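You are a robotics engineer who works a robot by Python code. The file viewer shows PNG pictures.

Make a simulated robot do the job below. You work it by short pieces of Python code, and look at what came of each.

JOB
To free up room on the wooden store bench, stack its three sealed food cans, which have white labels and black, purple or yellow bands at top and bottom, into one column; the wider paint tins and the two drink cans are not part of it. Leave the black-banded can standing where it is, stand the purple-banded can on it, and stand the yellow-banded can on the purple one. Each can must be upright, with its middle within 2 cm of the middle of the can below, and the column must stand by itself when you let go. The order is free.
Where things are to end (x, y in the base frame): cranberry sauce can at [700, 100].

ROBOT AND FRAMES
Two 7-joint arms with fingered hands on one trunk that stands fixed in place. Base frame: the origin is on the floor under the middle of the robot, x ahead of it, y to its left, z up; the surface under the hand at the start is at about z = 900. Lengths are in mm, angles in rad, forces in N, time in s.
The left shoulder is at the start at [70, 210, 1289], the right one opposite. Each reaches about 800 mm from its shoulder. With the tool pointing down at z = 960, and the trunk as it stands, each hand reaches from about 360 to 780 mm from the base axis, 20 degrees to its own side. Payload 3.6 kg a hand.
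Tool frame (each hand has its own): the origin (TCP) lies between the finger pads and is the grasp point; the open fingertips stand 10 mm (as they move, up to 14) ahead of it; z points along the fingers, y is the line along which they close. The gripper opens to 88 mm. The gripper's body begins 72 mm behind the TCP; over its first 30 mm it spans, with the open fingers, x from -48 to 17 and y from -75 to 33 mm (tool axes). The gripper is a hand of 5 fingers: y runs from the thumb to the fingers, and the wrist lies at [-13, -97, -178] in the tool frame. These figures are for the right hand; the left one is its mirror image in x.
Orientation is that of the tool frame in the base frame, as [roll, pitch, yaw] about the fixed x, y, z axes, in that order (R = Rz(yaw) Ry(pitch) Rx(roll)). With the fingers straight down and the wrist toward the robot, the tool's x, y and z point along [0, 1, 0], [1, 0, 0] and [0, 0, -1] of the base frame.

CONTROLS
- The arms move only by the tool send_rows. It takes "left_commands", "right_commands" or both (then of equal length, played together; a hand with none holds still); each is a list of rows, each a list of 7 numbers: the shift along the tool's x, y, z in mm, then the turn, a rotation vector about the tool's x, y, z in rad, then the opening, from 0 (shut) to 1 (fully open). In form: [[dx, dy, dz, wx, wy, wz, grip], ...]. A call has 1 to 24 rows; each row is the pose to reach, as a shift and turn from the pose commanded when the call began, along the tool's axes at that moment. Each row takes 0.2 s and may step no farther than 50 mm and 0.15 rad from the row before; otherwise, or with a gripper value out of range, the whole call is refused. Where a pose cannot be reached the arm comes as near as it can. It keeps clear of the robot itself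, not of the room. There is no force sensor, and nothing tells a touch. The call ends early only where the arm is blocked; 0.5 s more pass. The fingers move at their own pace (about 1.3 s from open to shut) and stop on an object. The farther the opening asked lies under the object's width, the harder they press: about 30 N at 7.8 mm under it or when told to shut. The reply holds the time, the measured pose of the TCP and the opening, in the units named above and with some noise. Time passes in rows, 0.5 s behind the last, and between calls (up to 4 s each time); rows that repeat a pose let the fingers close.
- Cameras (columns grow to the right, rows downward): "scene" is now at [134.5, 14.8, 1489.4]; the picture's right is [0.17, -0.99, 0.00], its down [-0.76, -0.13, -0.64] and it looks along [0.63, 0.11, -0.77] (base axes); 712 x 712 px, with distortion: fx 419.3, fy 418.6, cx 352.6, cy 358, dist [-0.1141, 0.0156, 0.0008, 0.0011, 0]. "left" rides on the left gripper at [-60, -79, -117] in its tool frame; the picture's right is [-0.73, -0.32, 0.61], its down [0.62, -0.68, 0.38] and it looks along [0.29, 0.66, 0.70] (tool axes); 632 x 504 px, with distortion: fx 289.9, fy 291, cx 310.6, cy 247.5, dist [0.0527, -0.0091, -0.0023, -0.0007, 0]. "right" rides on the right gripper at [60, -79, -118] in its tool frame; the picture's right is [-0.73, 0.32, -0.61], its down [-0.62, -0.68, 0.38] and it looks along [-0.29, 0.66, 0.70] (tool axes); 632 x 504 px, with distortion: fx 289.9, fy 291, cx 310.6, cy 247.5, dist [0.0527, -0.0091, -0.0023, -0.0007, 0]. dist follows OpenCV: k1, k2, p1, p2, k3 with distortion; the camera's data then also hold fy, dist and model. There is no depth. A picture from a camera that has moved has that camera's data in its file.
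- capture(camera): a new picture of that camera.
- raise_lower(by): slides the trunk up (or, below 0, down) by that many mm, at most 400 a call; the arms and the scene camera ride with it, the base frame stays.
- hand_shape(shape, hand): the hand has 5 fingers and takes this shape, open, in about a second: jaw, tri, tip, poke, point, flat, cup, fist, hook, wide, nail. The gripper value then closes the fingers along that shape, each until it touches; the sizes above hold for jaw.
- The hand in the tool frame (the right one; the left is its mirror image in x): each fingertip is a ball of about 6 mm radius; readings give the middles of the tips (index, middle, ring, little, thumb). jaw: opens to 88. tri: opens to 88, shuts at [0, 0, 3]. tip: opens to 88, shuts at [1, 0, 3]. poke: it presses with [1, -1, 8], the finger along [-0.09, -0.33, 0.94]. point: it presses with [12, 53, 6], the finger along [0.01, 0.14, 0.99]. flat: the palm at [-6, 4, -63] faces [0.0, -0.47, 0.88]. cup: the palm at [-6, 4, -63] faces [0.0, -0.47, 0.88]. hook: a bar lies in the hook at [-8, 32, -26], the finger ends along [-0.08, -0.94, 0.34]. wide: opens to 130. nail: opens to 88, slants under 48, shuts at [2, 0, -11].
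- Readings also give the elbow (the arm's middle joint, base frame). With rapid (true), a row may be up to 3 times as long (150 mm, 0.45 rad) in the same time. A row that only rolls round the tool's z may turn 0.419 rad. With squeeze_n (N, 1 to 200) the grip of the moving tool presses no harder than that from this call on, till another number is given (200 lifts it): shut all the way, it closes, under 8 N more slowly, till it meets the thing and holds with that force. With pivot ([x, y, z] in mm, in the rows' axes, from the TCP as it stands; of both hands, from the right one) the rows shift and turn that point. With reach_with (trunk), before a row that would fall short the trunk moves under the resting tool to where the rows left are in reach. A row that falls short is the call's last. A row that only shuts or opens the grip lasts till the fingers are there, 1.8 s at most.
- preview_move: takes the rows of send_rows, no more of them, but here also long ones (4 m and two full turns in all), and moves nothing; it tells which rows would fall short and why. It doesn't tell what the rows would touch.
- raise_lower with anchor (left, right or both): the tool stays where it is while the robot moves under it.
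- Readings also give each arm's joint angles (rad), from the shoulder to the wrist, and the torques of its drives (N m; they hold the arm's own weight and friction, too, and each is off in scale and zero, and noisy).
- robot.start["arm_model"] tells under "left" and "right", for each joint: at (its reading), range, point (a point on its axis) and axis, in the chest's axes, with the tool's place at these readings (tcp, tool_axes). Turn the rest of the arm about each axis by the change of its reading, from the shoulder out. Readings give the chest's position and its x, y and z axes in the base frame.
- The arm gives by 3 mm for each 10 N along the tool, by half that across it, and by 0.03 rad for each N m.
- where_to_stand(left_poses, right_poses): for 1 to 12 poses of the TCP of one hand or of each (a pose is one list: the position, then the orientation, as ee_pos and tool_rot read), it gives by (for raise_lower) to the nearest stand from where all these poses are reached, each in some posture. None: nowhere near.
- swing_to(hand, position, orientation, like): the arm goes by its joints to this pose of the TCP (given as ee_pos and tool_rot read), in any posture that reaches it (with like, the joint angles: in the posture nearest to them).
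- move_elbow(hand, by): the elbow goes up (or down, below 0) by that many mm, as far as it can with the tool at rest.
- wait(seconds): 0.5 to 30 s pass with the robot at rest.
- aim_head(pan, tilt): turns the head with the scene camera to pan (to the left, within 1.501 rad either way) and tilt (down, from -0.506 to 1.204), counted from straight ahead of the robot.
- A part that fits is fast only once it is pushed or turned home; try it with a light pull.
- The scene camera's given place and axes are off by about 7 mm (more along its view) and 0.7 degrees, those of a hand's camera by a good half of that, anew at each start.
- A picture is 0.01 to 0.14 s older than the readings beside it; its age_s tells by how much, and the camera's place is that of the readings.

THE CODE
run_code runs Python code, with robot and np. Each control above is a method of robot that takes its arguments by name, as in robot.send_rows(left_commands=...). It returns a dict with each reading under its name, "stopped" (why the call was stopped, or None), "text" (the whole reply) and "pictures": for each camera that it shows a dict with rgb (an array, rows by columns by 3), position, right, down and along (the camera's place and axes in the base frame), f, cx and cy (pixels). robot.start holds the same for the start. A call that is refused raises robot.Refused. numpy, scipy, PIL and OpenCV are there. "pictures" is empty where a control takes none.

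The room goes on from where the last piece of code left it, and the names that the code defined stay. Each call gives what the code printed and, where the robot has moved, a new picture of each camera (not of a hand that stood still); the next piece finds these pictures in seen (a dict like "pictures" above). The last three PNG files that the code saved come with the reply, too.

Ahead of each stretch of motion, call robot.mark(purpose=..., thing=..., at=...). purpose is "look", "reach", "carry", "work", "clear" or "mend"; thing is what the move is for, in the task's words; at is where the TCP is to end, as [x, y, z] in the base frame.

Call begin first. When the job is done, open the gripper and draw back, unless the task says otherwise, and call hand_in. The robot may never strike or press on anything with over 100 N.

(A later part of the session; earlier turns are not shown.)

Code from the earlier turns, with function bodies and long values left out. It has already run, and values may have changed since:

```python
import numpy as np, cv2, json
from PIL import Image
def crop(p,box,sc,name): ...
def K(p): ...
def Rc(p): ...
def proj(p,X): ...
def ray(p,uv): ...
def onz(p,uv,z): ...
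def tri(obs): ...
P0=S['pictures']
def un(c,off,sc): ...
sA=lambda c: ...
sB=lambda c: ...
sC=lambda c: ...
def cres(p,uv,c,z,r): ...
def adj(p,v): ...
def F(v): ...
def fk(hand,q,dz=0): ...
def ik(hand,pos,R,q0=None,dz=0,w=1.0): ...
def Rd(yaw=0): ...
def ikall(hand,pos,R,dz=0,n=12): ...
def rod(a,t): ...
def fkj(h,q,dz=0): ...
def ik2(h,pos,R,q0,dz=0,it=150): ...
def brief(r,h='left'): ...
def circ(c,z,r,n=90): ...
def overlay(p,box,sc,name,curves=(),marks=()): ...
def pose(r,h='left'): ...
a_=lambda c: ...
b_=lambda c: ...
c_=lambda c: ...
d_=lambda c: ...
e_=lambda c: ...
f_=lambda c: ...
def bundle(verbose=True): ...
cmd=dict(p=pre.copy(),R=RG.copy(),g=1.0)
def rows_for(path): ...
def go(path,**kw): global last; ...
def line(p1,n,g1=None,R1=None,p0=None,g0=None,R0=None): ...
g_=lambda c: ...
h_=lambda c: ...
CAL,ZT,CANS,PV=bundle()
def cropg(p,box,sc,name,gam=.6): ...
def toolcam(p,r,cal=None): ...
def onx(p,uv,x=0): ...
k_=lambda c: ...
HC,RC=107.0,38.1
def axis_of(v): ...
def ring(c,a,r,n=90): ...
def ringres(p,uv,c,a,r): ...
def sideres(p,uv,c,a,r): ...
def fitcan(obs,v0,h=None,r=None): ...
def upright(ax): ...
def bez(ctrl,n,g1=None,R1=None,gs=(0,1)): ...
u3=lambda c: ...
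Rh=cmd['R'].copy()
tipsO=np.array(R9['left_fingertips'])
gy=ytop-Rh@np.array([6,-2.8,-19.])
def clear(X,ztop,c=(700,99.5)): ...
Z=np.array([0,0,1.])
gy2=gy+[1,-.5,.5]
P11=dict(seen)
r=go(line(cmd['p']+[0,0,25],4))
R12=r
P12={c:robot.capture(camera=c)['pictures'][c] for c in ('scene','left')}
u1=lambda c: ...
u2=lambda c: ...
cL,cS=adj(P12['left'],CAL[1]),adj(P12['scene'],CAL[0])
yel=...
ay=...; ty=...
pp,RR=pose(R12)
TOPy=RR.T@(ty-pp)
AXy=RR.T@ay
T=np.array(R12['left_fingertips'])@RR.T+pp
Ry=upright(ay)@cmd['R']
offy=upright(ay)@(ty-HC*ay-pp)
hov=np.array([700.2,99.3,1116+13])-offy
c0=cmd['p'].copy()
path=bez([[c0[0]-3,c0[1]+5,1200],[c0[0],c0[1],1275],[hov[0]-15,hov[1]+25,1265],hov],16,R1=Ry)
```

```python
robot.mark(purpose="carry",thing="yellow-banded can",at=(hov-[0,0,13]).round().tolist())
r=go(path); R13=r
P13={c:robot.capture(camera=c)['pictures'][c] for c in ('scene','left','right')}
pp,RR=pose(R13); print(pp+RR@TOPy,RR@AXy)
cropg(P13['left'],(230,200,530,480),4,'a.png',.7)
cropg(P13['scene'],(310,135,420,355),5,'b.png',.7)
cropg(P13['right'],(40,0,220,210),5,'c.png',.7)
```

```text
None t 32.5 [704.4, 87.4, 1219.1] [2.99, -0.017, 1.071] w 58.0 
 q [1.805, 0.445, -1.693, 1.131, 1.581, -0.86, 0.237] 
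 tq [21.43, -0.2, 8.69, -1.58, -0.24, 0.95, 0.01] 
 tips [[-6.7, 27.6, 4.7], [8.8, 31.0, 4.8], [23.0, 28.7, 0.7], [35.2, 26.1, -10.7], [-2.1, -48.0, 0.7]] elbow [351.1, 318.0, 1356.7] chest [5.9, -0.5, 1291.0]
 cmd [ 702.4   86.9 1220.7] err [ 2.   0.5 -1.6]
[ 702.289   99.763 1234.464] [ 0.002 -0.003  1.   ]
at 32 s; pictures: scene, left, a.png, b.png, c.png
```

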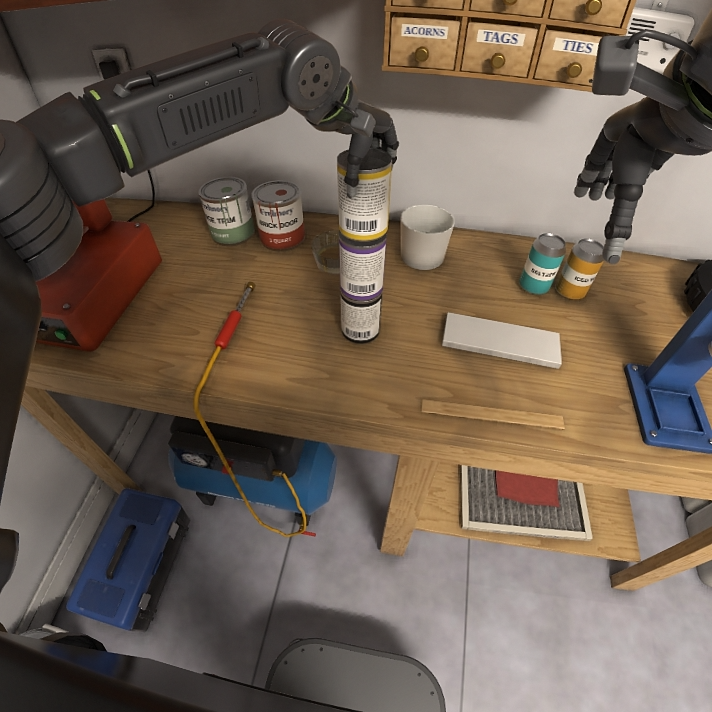

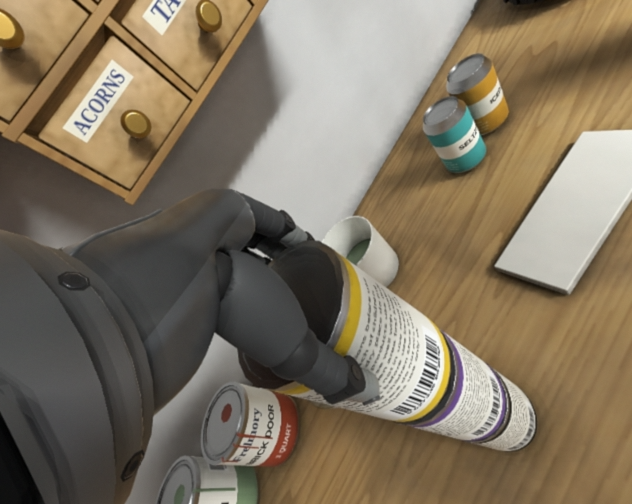

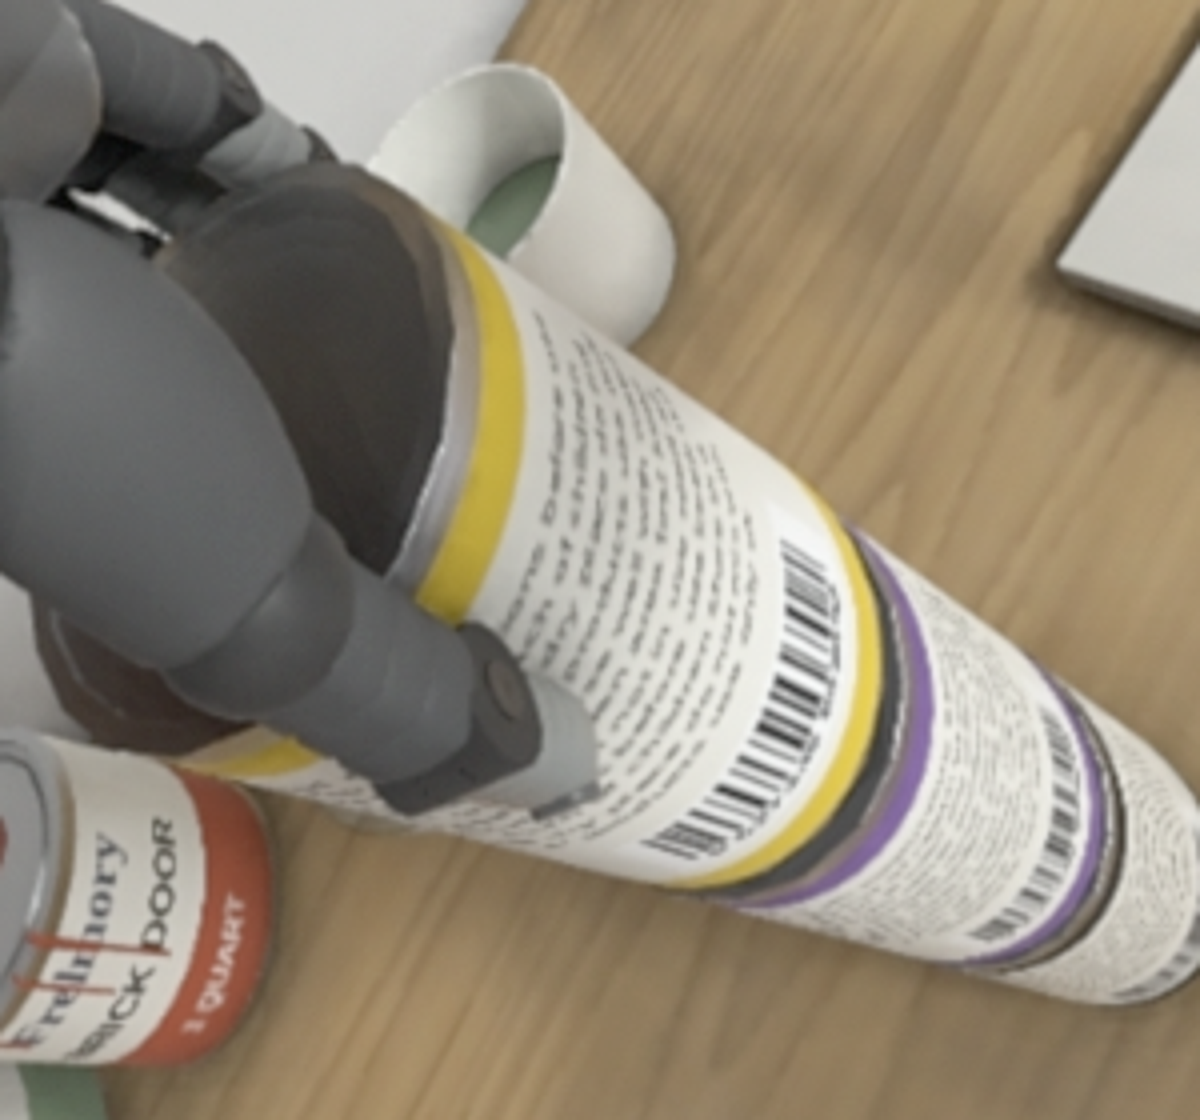

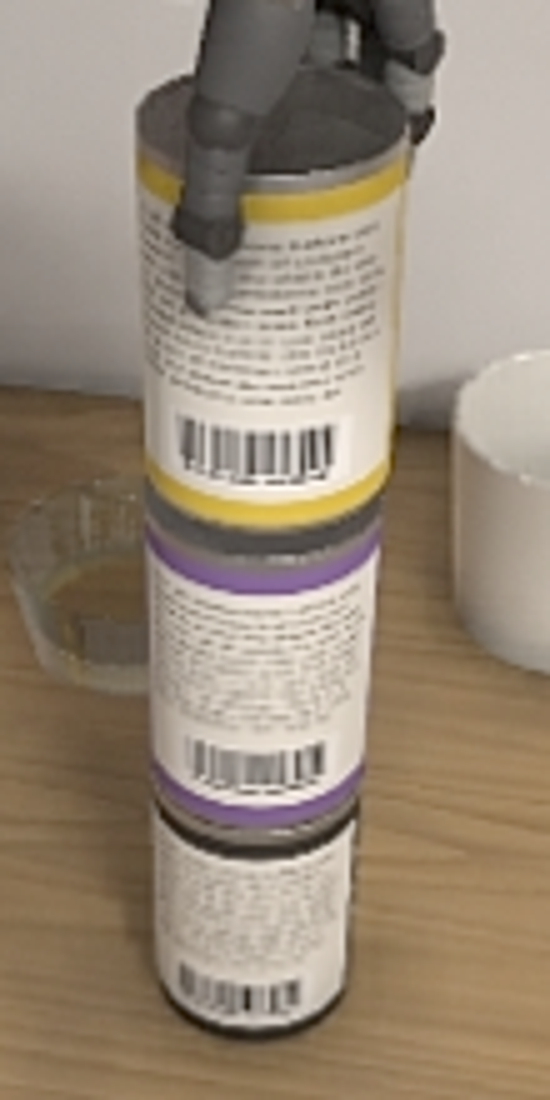

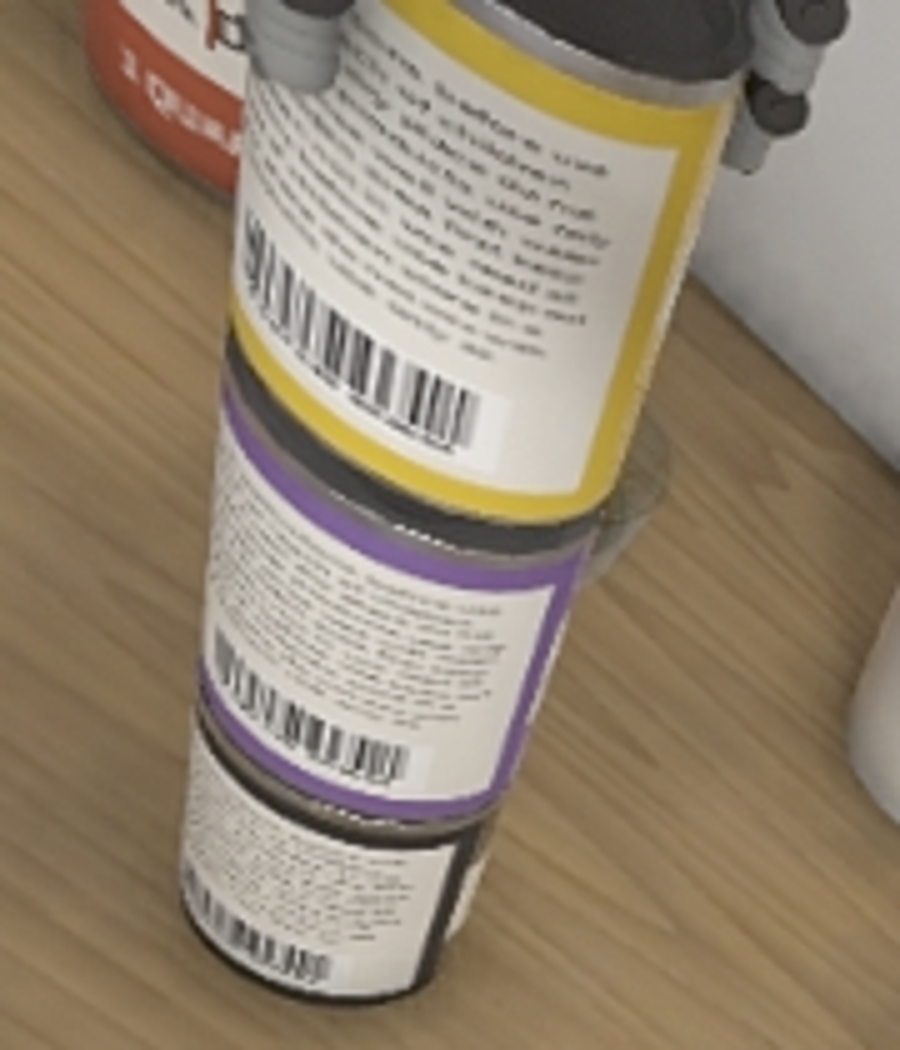

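```python
u1=lambda c:un(c,(230,200),4);u2=lambda c:un(c,(310,135),5);u3=lambda c:un(c,(40,0),5)
cL,cS,cR=adj(P13['left'],CAL[1]),adj(P13['scene'],CAL[0]),adj(P13['right'],CAL[2])
yel=[(cL,dict(top=u1([(158,255),(220,200),(282,170),(340,160),(398,180),(442,232),(470,305),(474,400),(455,495),(420,570),(33,630),(60,700),(110,745),(165,757)]),bot=u1([(828,512),(863,582),(880,665),(866,755),(826,830),(765,873),(695,890)]),side=u1([(520,270),(660,378),(780,468),(260,785),(520,852),(610,875)]))),
(cS,dict(top=u2([(135,118),(150,92),(185,74),(340,69),(385,88),(408,122),(390,155),(335,177),(270,181),(155,148)]),bot=u2([(148,485),(180,511),(225,526),(275,529),(330,521),(375,495)]),side=u2([(136,180),(141,320),(145,450),(407,190),(400,320),(392,450)]))),
(cR,dict(top=u3([(490,10),(560,55),(630,83),(695,92),(740,72)]),bot=u3([(233,335),(275,395),(345,455),(420,500),(500,524),(560,524),(600,505)]),side=u3([(245,110),(236,240),(725,140),(680,290),(635,435)])))]
pur=[(cL,dict(top=u1([(862,540),(895,610),(910,700),(897,780),(855,848),(790,890)]),bot=u1([(1065,695),(1097,755),(1104,825),(1088,890),(1045,945),(995,966)]),side=u1([(900,562),(1015,645),(790,925),(900,956)]))),
(cS,dict(top=u2([(150,528),(185,552),(230,563),(280,565),(330,556),(372,528)]),bot=u2([(155,790),(185,815),(230,829),(275,829),(320,819),(355,795)]),side=u2([(145,580),(150,750),(379,580),(367,750)]))),
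(cR,dict(top=u3([(228,385),(270,445),(335,500),(410,540),(485,561),(545,559),(585,540)]),bot=u3([(200,685),(240,745),(305,790),(380,817),(440,822),(485,810)]),side=u3([(218,450),(203,630),(570,610),(520,765)])))]
for o in ([yel[0]],[yel[1]],[yel[2]],yel): ty,ay=fitcan(o,[701,99,1234,.001,.001])
for o in ([pur[0]],[pur[1]],[pur[2]],pur): tp,ap=fitcan(o,[701,99,1113,.001,.001])
print('gap',ty-HC*ay-tp)
```

```text
top [ 701.6   98.7 1234.2] bottom [ 700.6   99.1 1127.2] axis [ 0.009 -0.004  1.   ] tilt deg 0.6 rms 0.87
top [ 699.9   98.9 1234.2] bottom [ 697.2   98.3 1127.3] axis [0.025 0.006 1.   ] tilt deg 1.5 rms 0.39
top [ 701.3   99.9 1231.7] bottom [ 699.1   97.7 1124.7] axis [0.02  0.021 1.   ] tilt deg 1.7 rms 0.37
top [ 701.9   98.8 1233.4] bottom [ 700.6   98.8 1126.4] axis [ 0.012 -0.     1.   ] tilt deg 0.7 rms 0.96
top [ 701.3   99.7 1113.5] bottom [ 700.5   99.7 1006.5] axis [0.007 0.    1.   ] tilt deg 0.4 rms 0.42
top [ 698.4   99.8 1113.5] bottom [ 696.3   99.  1006.5] axis [0.019 0.008 1.   ] tilt deg 1.2 rms 0.27
top [ 699.7   99.1 1111.9] bottom [ 699.1   98.5 1004.9] axis [0.006 0.006 1.   ] tilt deg 0.5 rms 0.28
top [ 702.5  100.1 1109.4] bottom [ 701.2   99.7 1002.4] axis [0.013 0.004 1.   ] tilt deg 0.7 rms 0.51
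gap [-1.949 -1.266 17.007]
at 32 s; pictures: none, as the robot has not moved
```

```python
tgt=np.array([cmd['p'][0]+0.7,cmd['p'][1]+0.9,1207.3])
r=go(line(tgt,4)); R14=r
P14={c:robot.capture(camera=c)['pictures'][c] for c in ('scene','left','right')}
cropg(P14['left'],(230,200,530,480),4,'a.png',.7)
cropg(P14['scene'],(310,135,420,355),5,'b.png',.7)
cropg(P14['right'],(40,0,220,210),5,'c.png',.7)
```

```text
None t 33.4 [702.4, 88.8, 1209.1] [2.99, -0.017, 1.071] w 58.0 
 q [1.789, 0.45, -1.696, 1.145, 1.566, -0.845, 0.25] 
 tq [19.16, -0.09, 7.96, -1.8, -0.22, 0.8, -0.03] 
 tips [[-6.7, 27.6, 4.7], [8.8, 31.0, 4.8], [23.0, 28.7, 0.7], [35.2, 26.1, -10.7], [-2.1, -48.0, 0.7]] elbow [352.4, 318.5, 1349.9] chest [5.7, -0.5, 1291.0]
 cmd [ 703.1   87.8 1207.3] err [-0.7  1.   1.8]
at 33 s; pictures: scene, left, a.png, b.png, c.png
```

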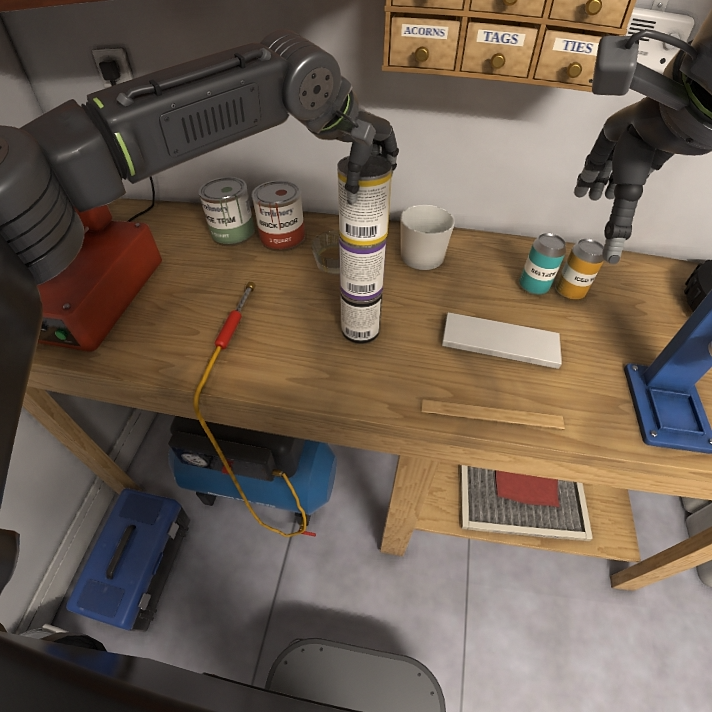

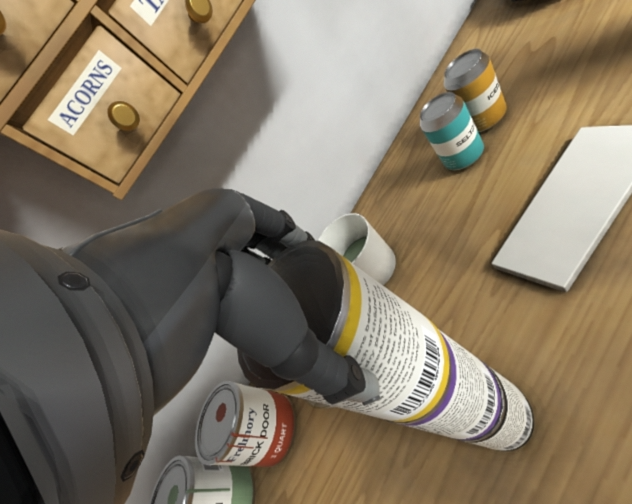

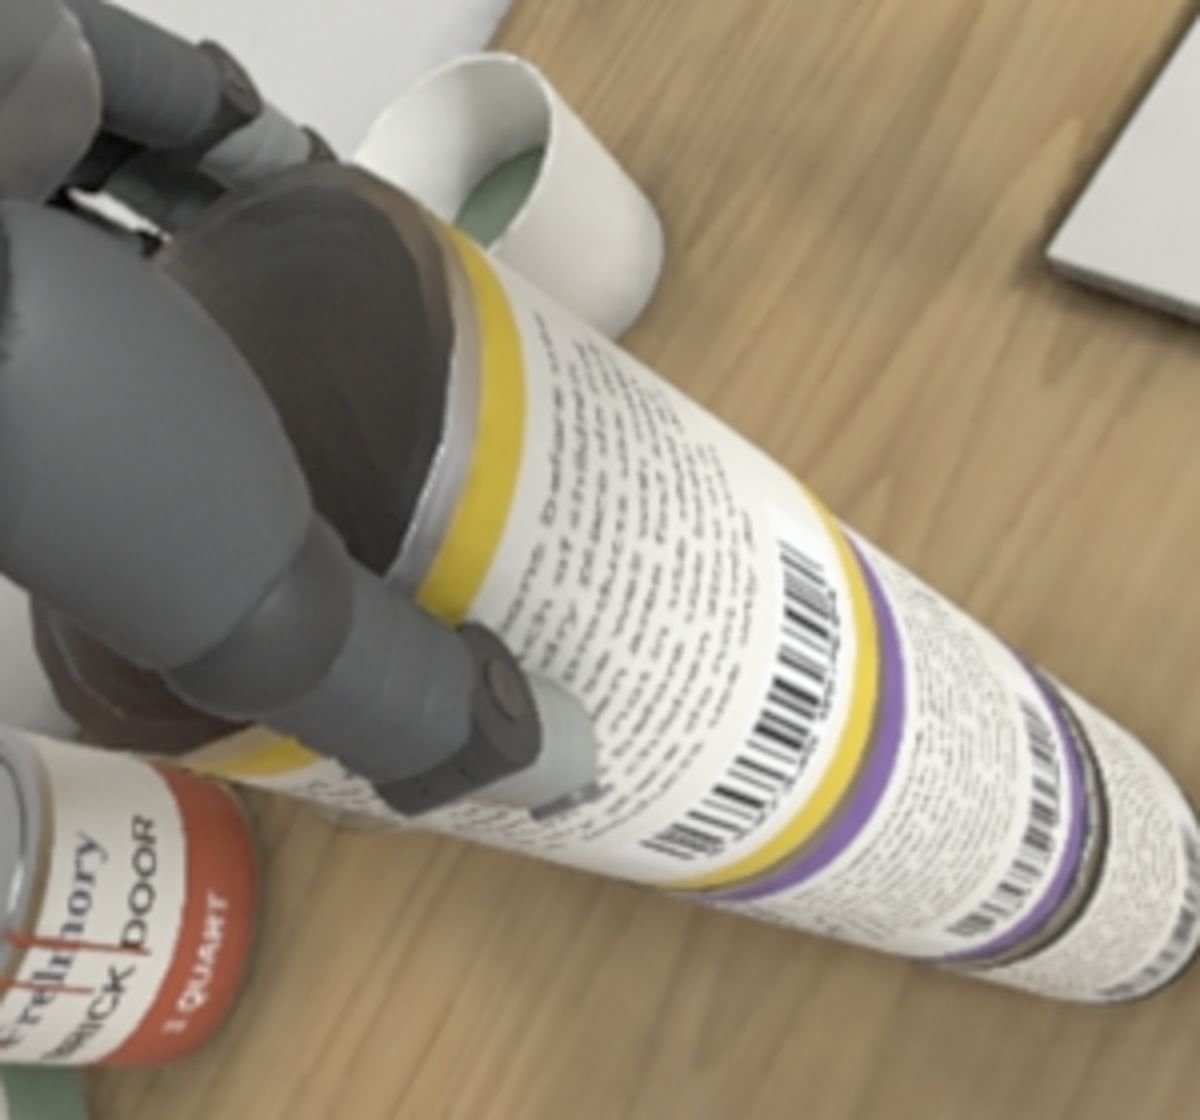

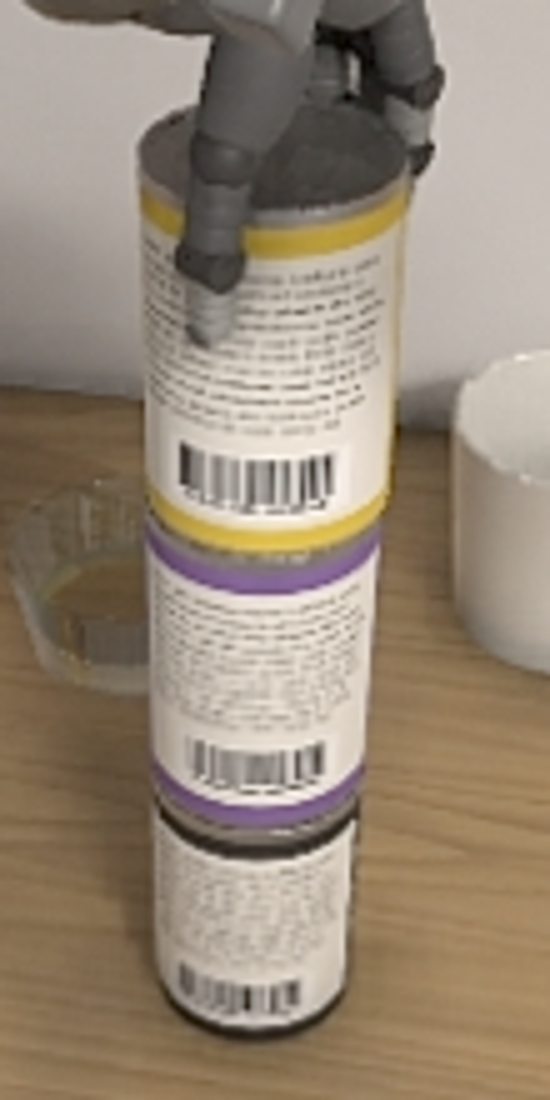

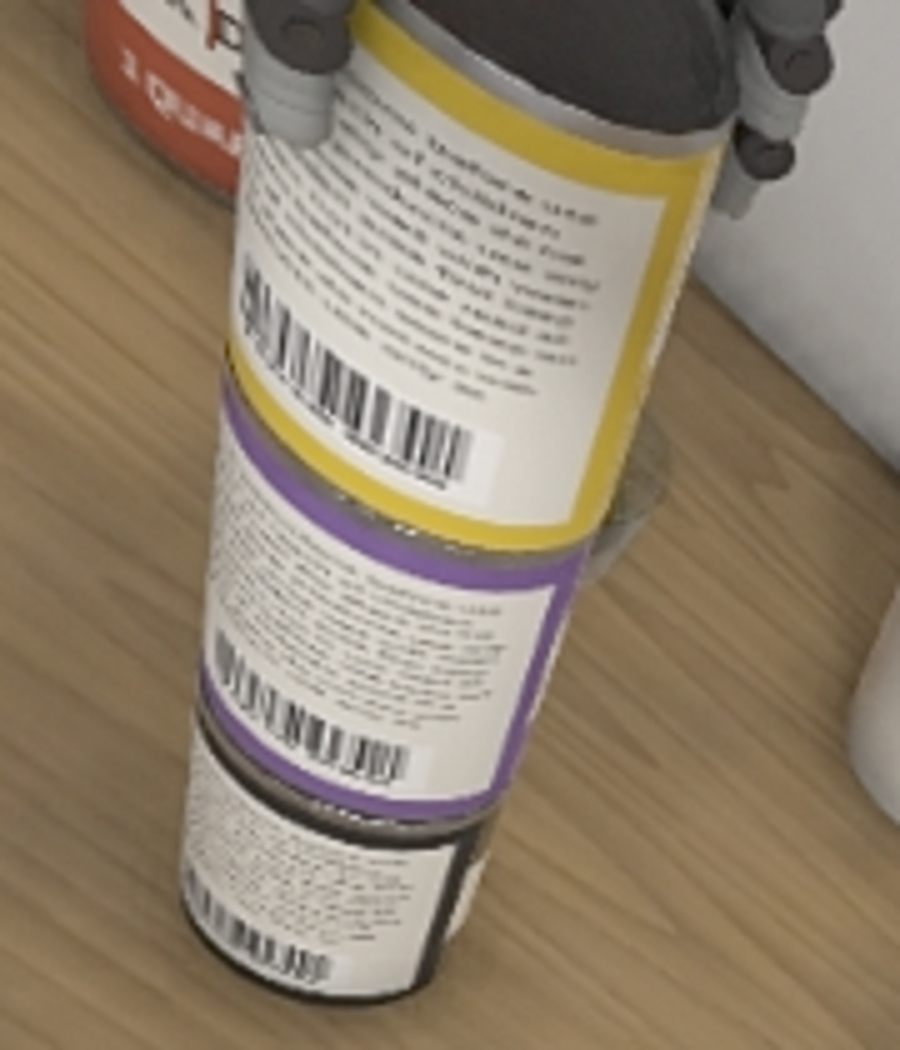

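```python
end=np.array([560,190,1275.])
robot.mark(purpose="clear",thing="yellow-banded can",at=end.tolist())
r=go([(cmd['p'].copy(),cmd['R'],1.0)])
if r['left_gripper_width']>120:
    c0=cmd['p'].copy()
    path=bez([[c0[0],c0[1],1285],[670,110,1280],end],9)
    for p,R,g in path: print(p.round(),(clear(tipsO@R.T+p,1226)-8).min().round())
    pv=robot.preview_move(left_commands=rows_for(path)); print(pv['text'])
    if 'every row is in reach' in pv['text']: r=go(path)
```

```text
None t 35.2 [703.8, 86.6, 1207.7] [2.989, -0.02, 1.072] w 129.6 
 q [1.785, 0.449, -1.696, 1.141, 1.562, -0.843, 0.248] 
 tq [17.76, -0.44, 6.74, -1.42, -0.04, 0.53, -0.04] 
 tips [[-4.6, 69.7, -12.3], [9.5, 70.7, -11.4], [22.7, 70.6, -13.9], [38.0, 64.1, -30.1], [0.1, -70.5, -12.8]] elbow [353.9, 316.2, 1349.8] chest [4.6, -0.2, 1291.9]
 cmd [ 703.1   87.8 1207.3] err [ 0.7 -1.2  0.4]
[ 703.   88. 1220.] 19.0
[ 700.   90. 1241.] 27.0
[ 687.   99. 1264.] 52.0
[ 663.  116. 1275.] 63.0
[ 636.  135. 1277.] 66.0
[ 610.  154. 1277.] 66.0
[ 588.  170. 1276.] 70.0
[ 570.  183. 1275.] 79.0
[ 560.  190. 1275.] 86.0
every row is in reach
left fingertips at the last pose, as now bent (base frame): [[616.0, 153.0, 1297.0], [624.0, 165.0, 1297.0], [630.0, 178.0, 1300.0], [629.0, 195.0, 1315.0], [496.0, 224.0, 1277.0]]
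None t 37.9 [558.7, 193.1, 1275.4] [2.988, -0.017, 1.072] w 129.5 
 q [2.025, 1.0, -1.677, 1.822, 1.578, -1.028, 0.391] 
 tq [12.97, -3.28, 7.52, -1.8, -0.13, 0.53, -0.05] 
 tips [[-4.6, 69.7, -12.3], [9.5, 70.7, -11.4], [22.7, 70.6, -13.9], [38.0, 64.1, -30.1], [0.1, -70.5, -12.8]] elbow [242.8, 452.4, 1371.3] chest [2.8, 0.3, 1290.1]
 cmd [ 560.  190. 1275.] err [-1.3  3.1  0.4]
at 38 s; pictures: scene, left
```

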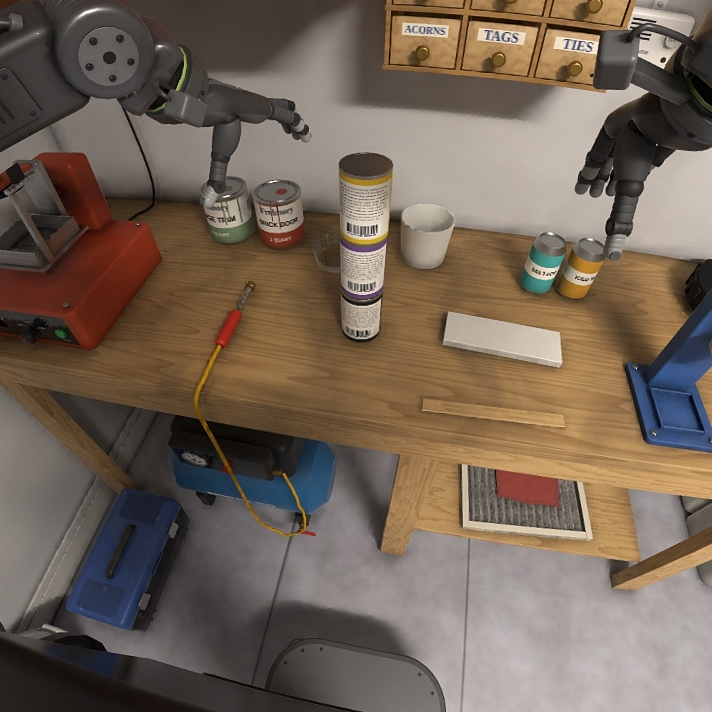

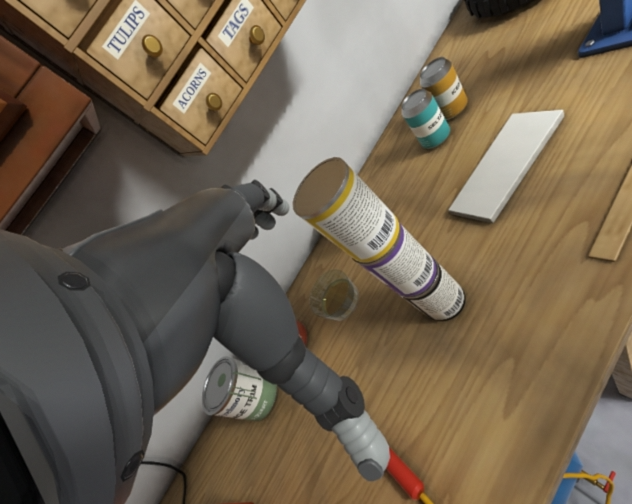

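```python
PF={c:robot.capture(camera=c)['pictures'][c] for c in ('scene','left','right')}
rings=[ring(np.array([700,99.5,z]),Z,RC,60) for z in (896,1004,1114,1224)]
overlay(adj(PF['left'],CAL[1]),(280,145,480,335),5,'a.png',rings)
overlay(adj(PF['right'],CAL[2]),(40,0,220,210),4,'b.png',rings)
Image.fromarray(np.vstack([np.asarray(P0['scene']['rgb'])[140:470],np.asarray(PF['scene']['rgb'])[140:470]]).astype(np.uint8)).resize((1068,990),Image.BICUBIC).save('c.png')
```

```text
at 38 s; pictures: a.png, b.png, c.png
```

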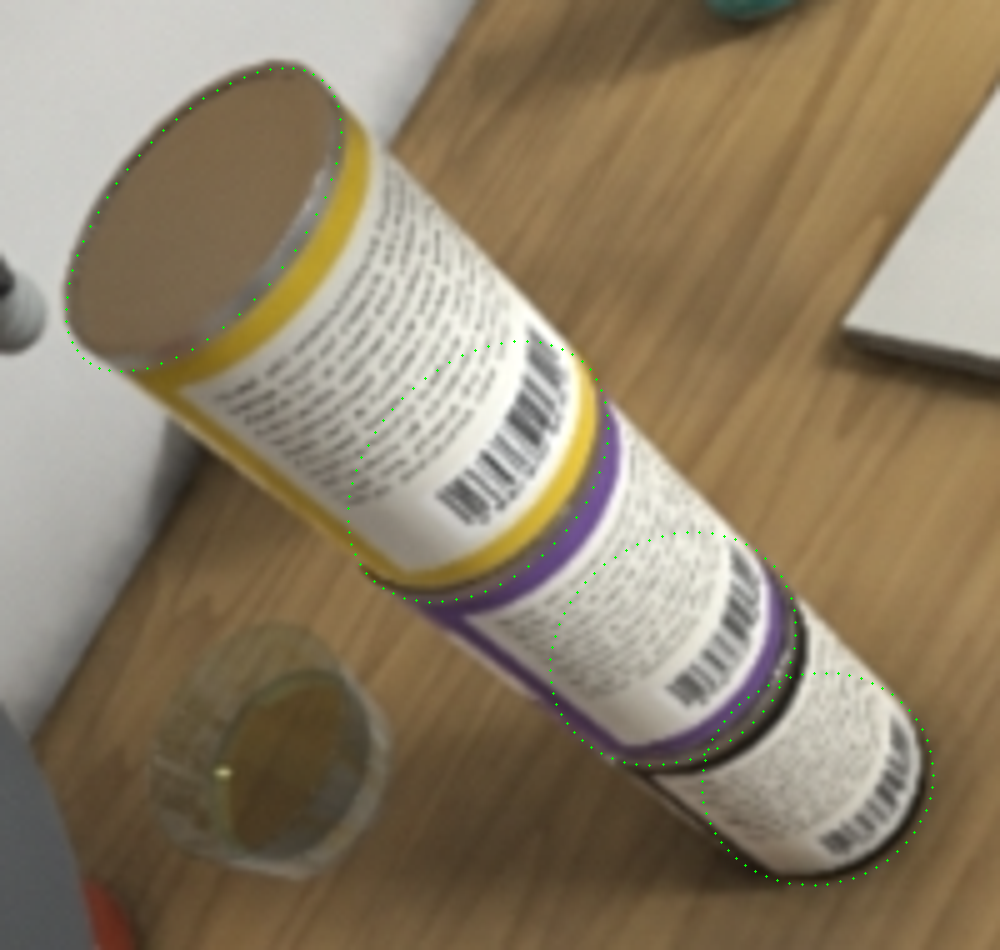

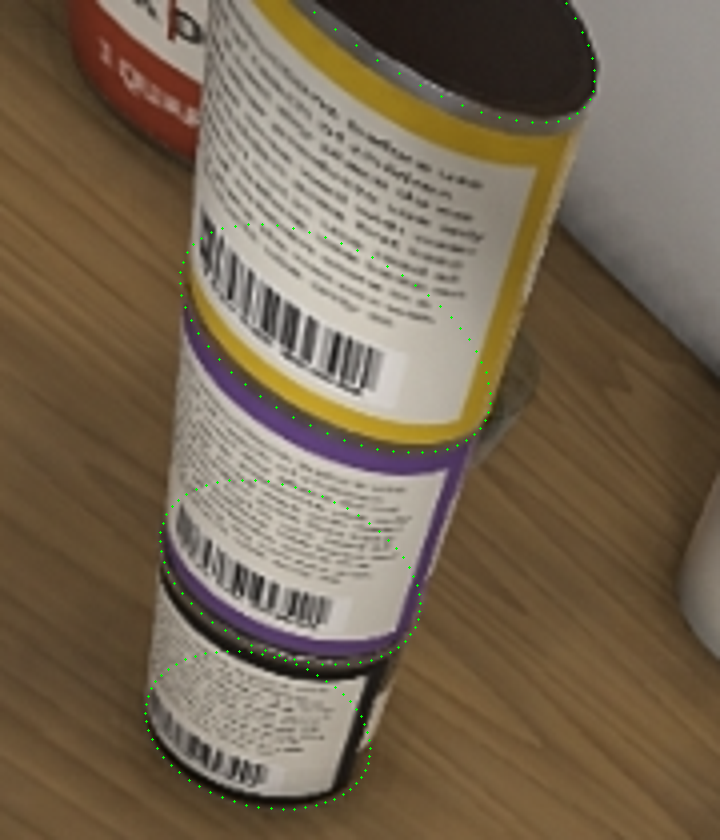

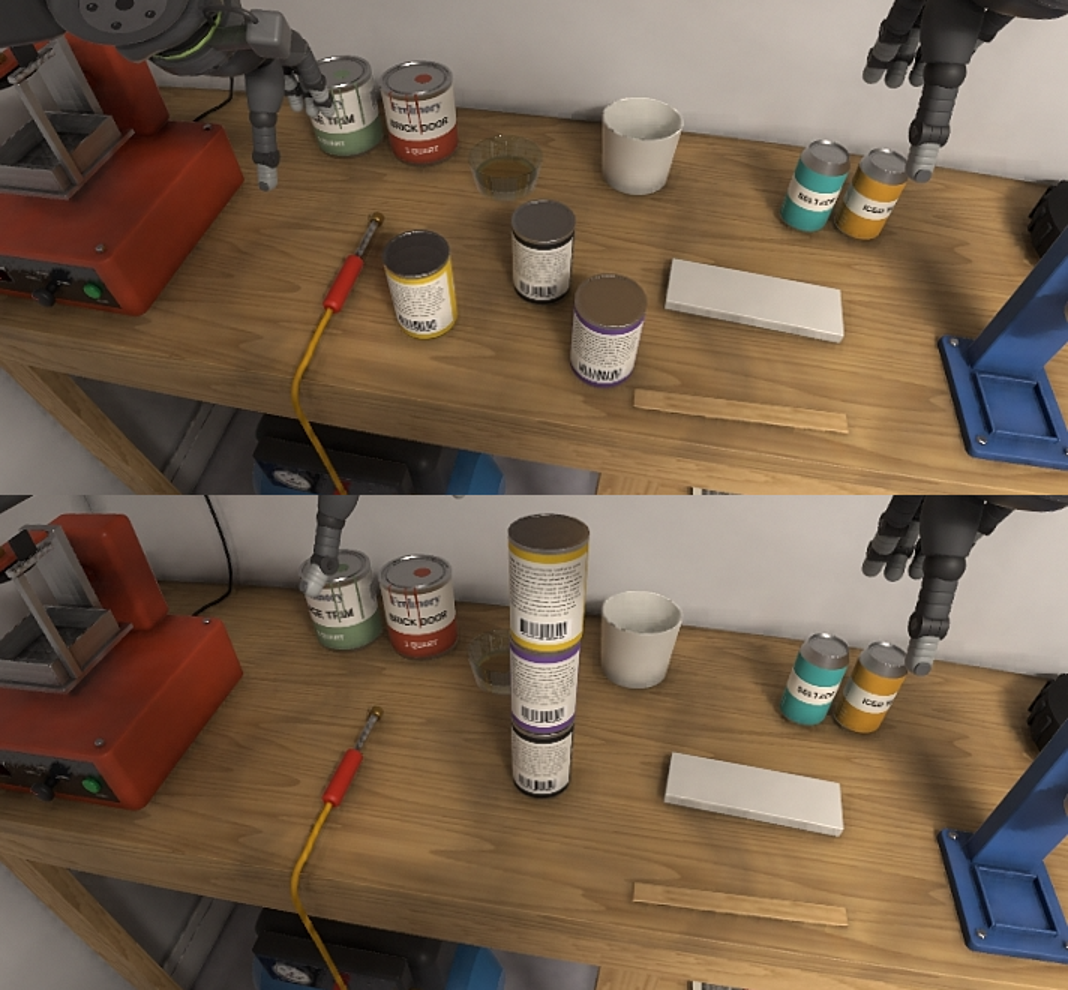

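Request:
hand_in()

```text
Handed in.
```

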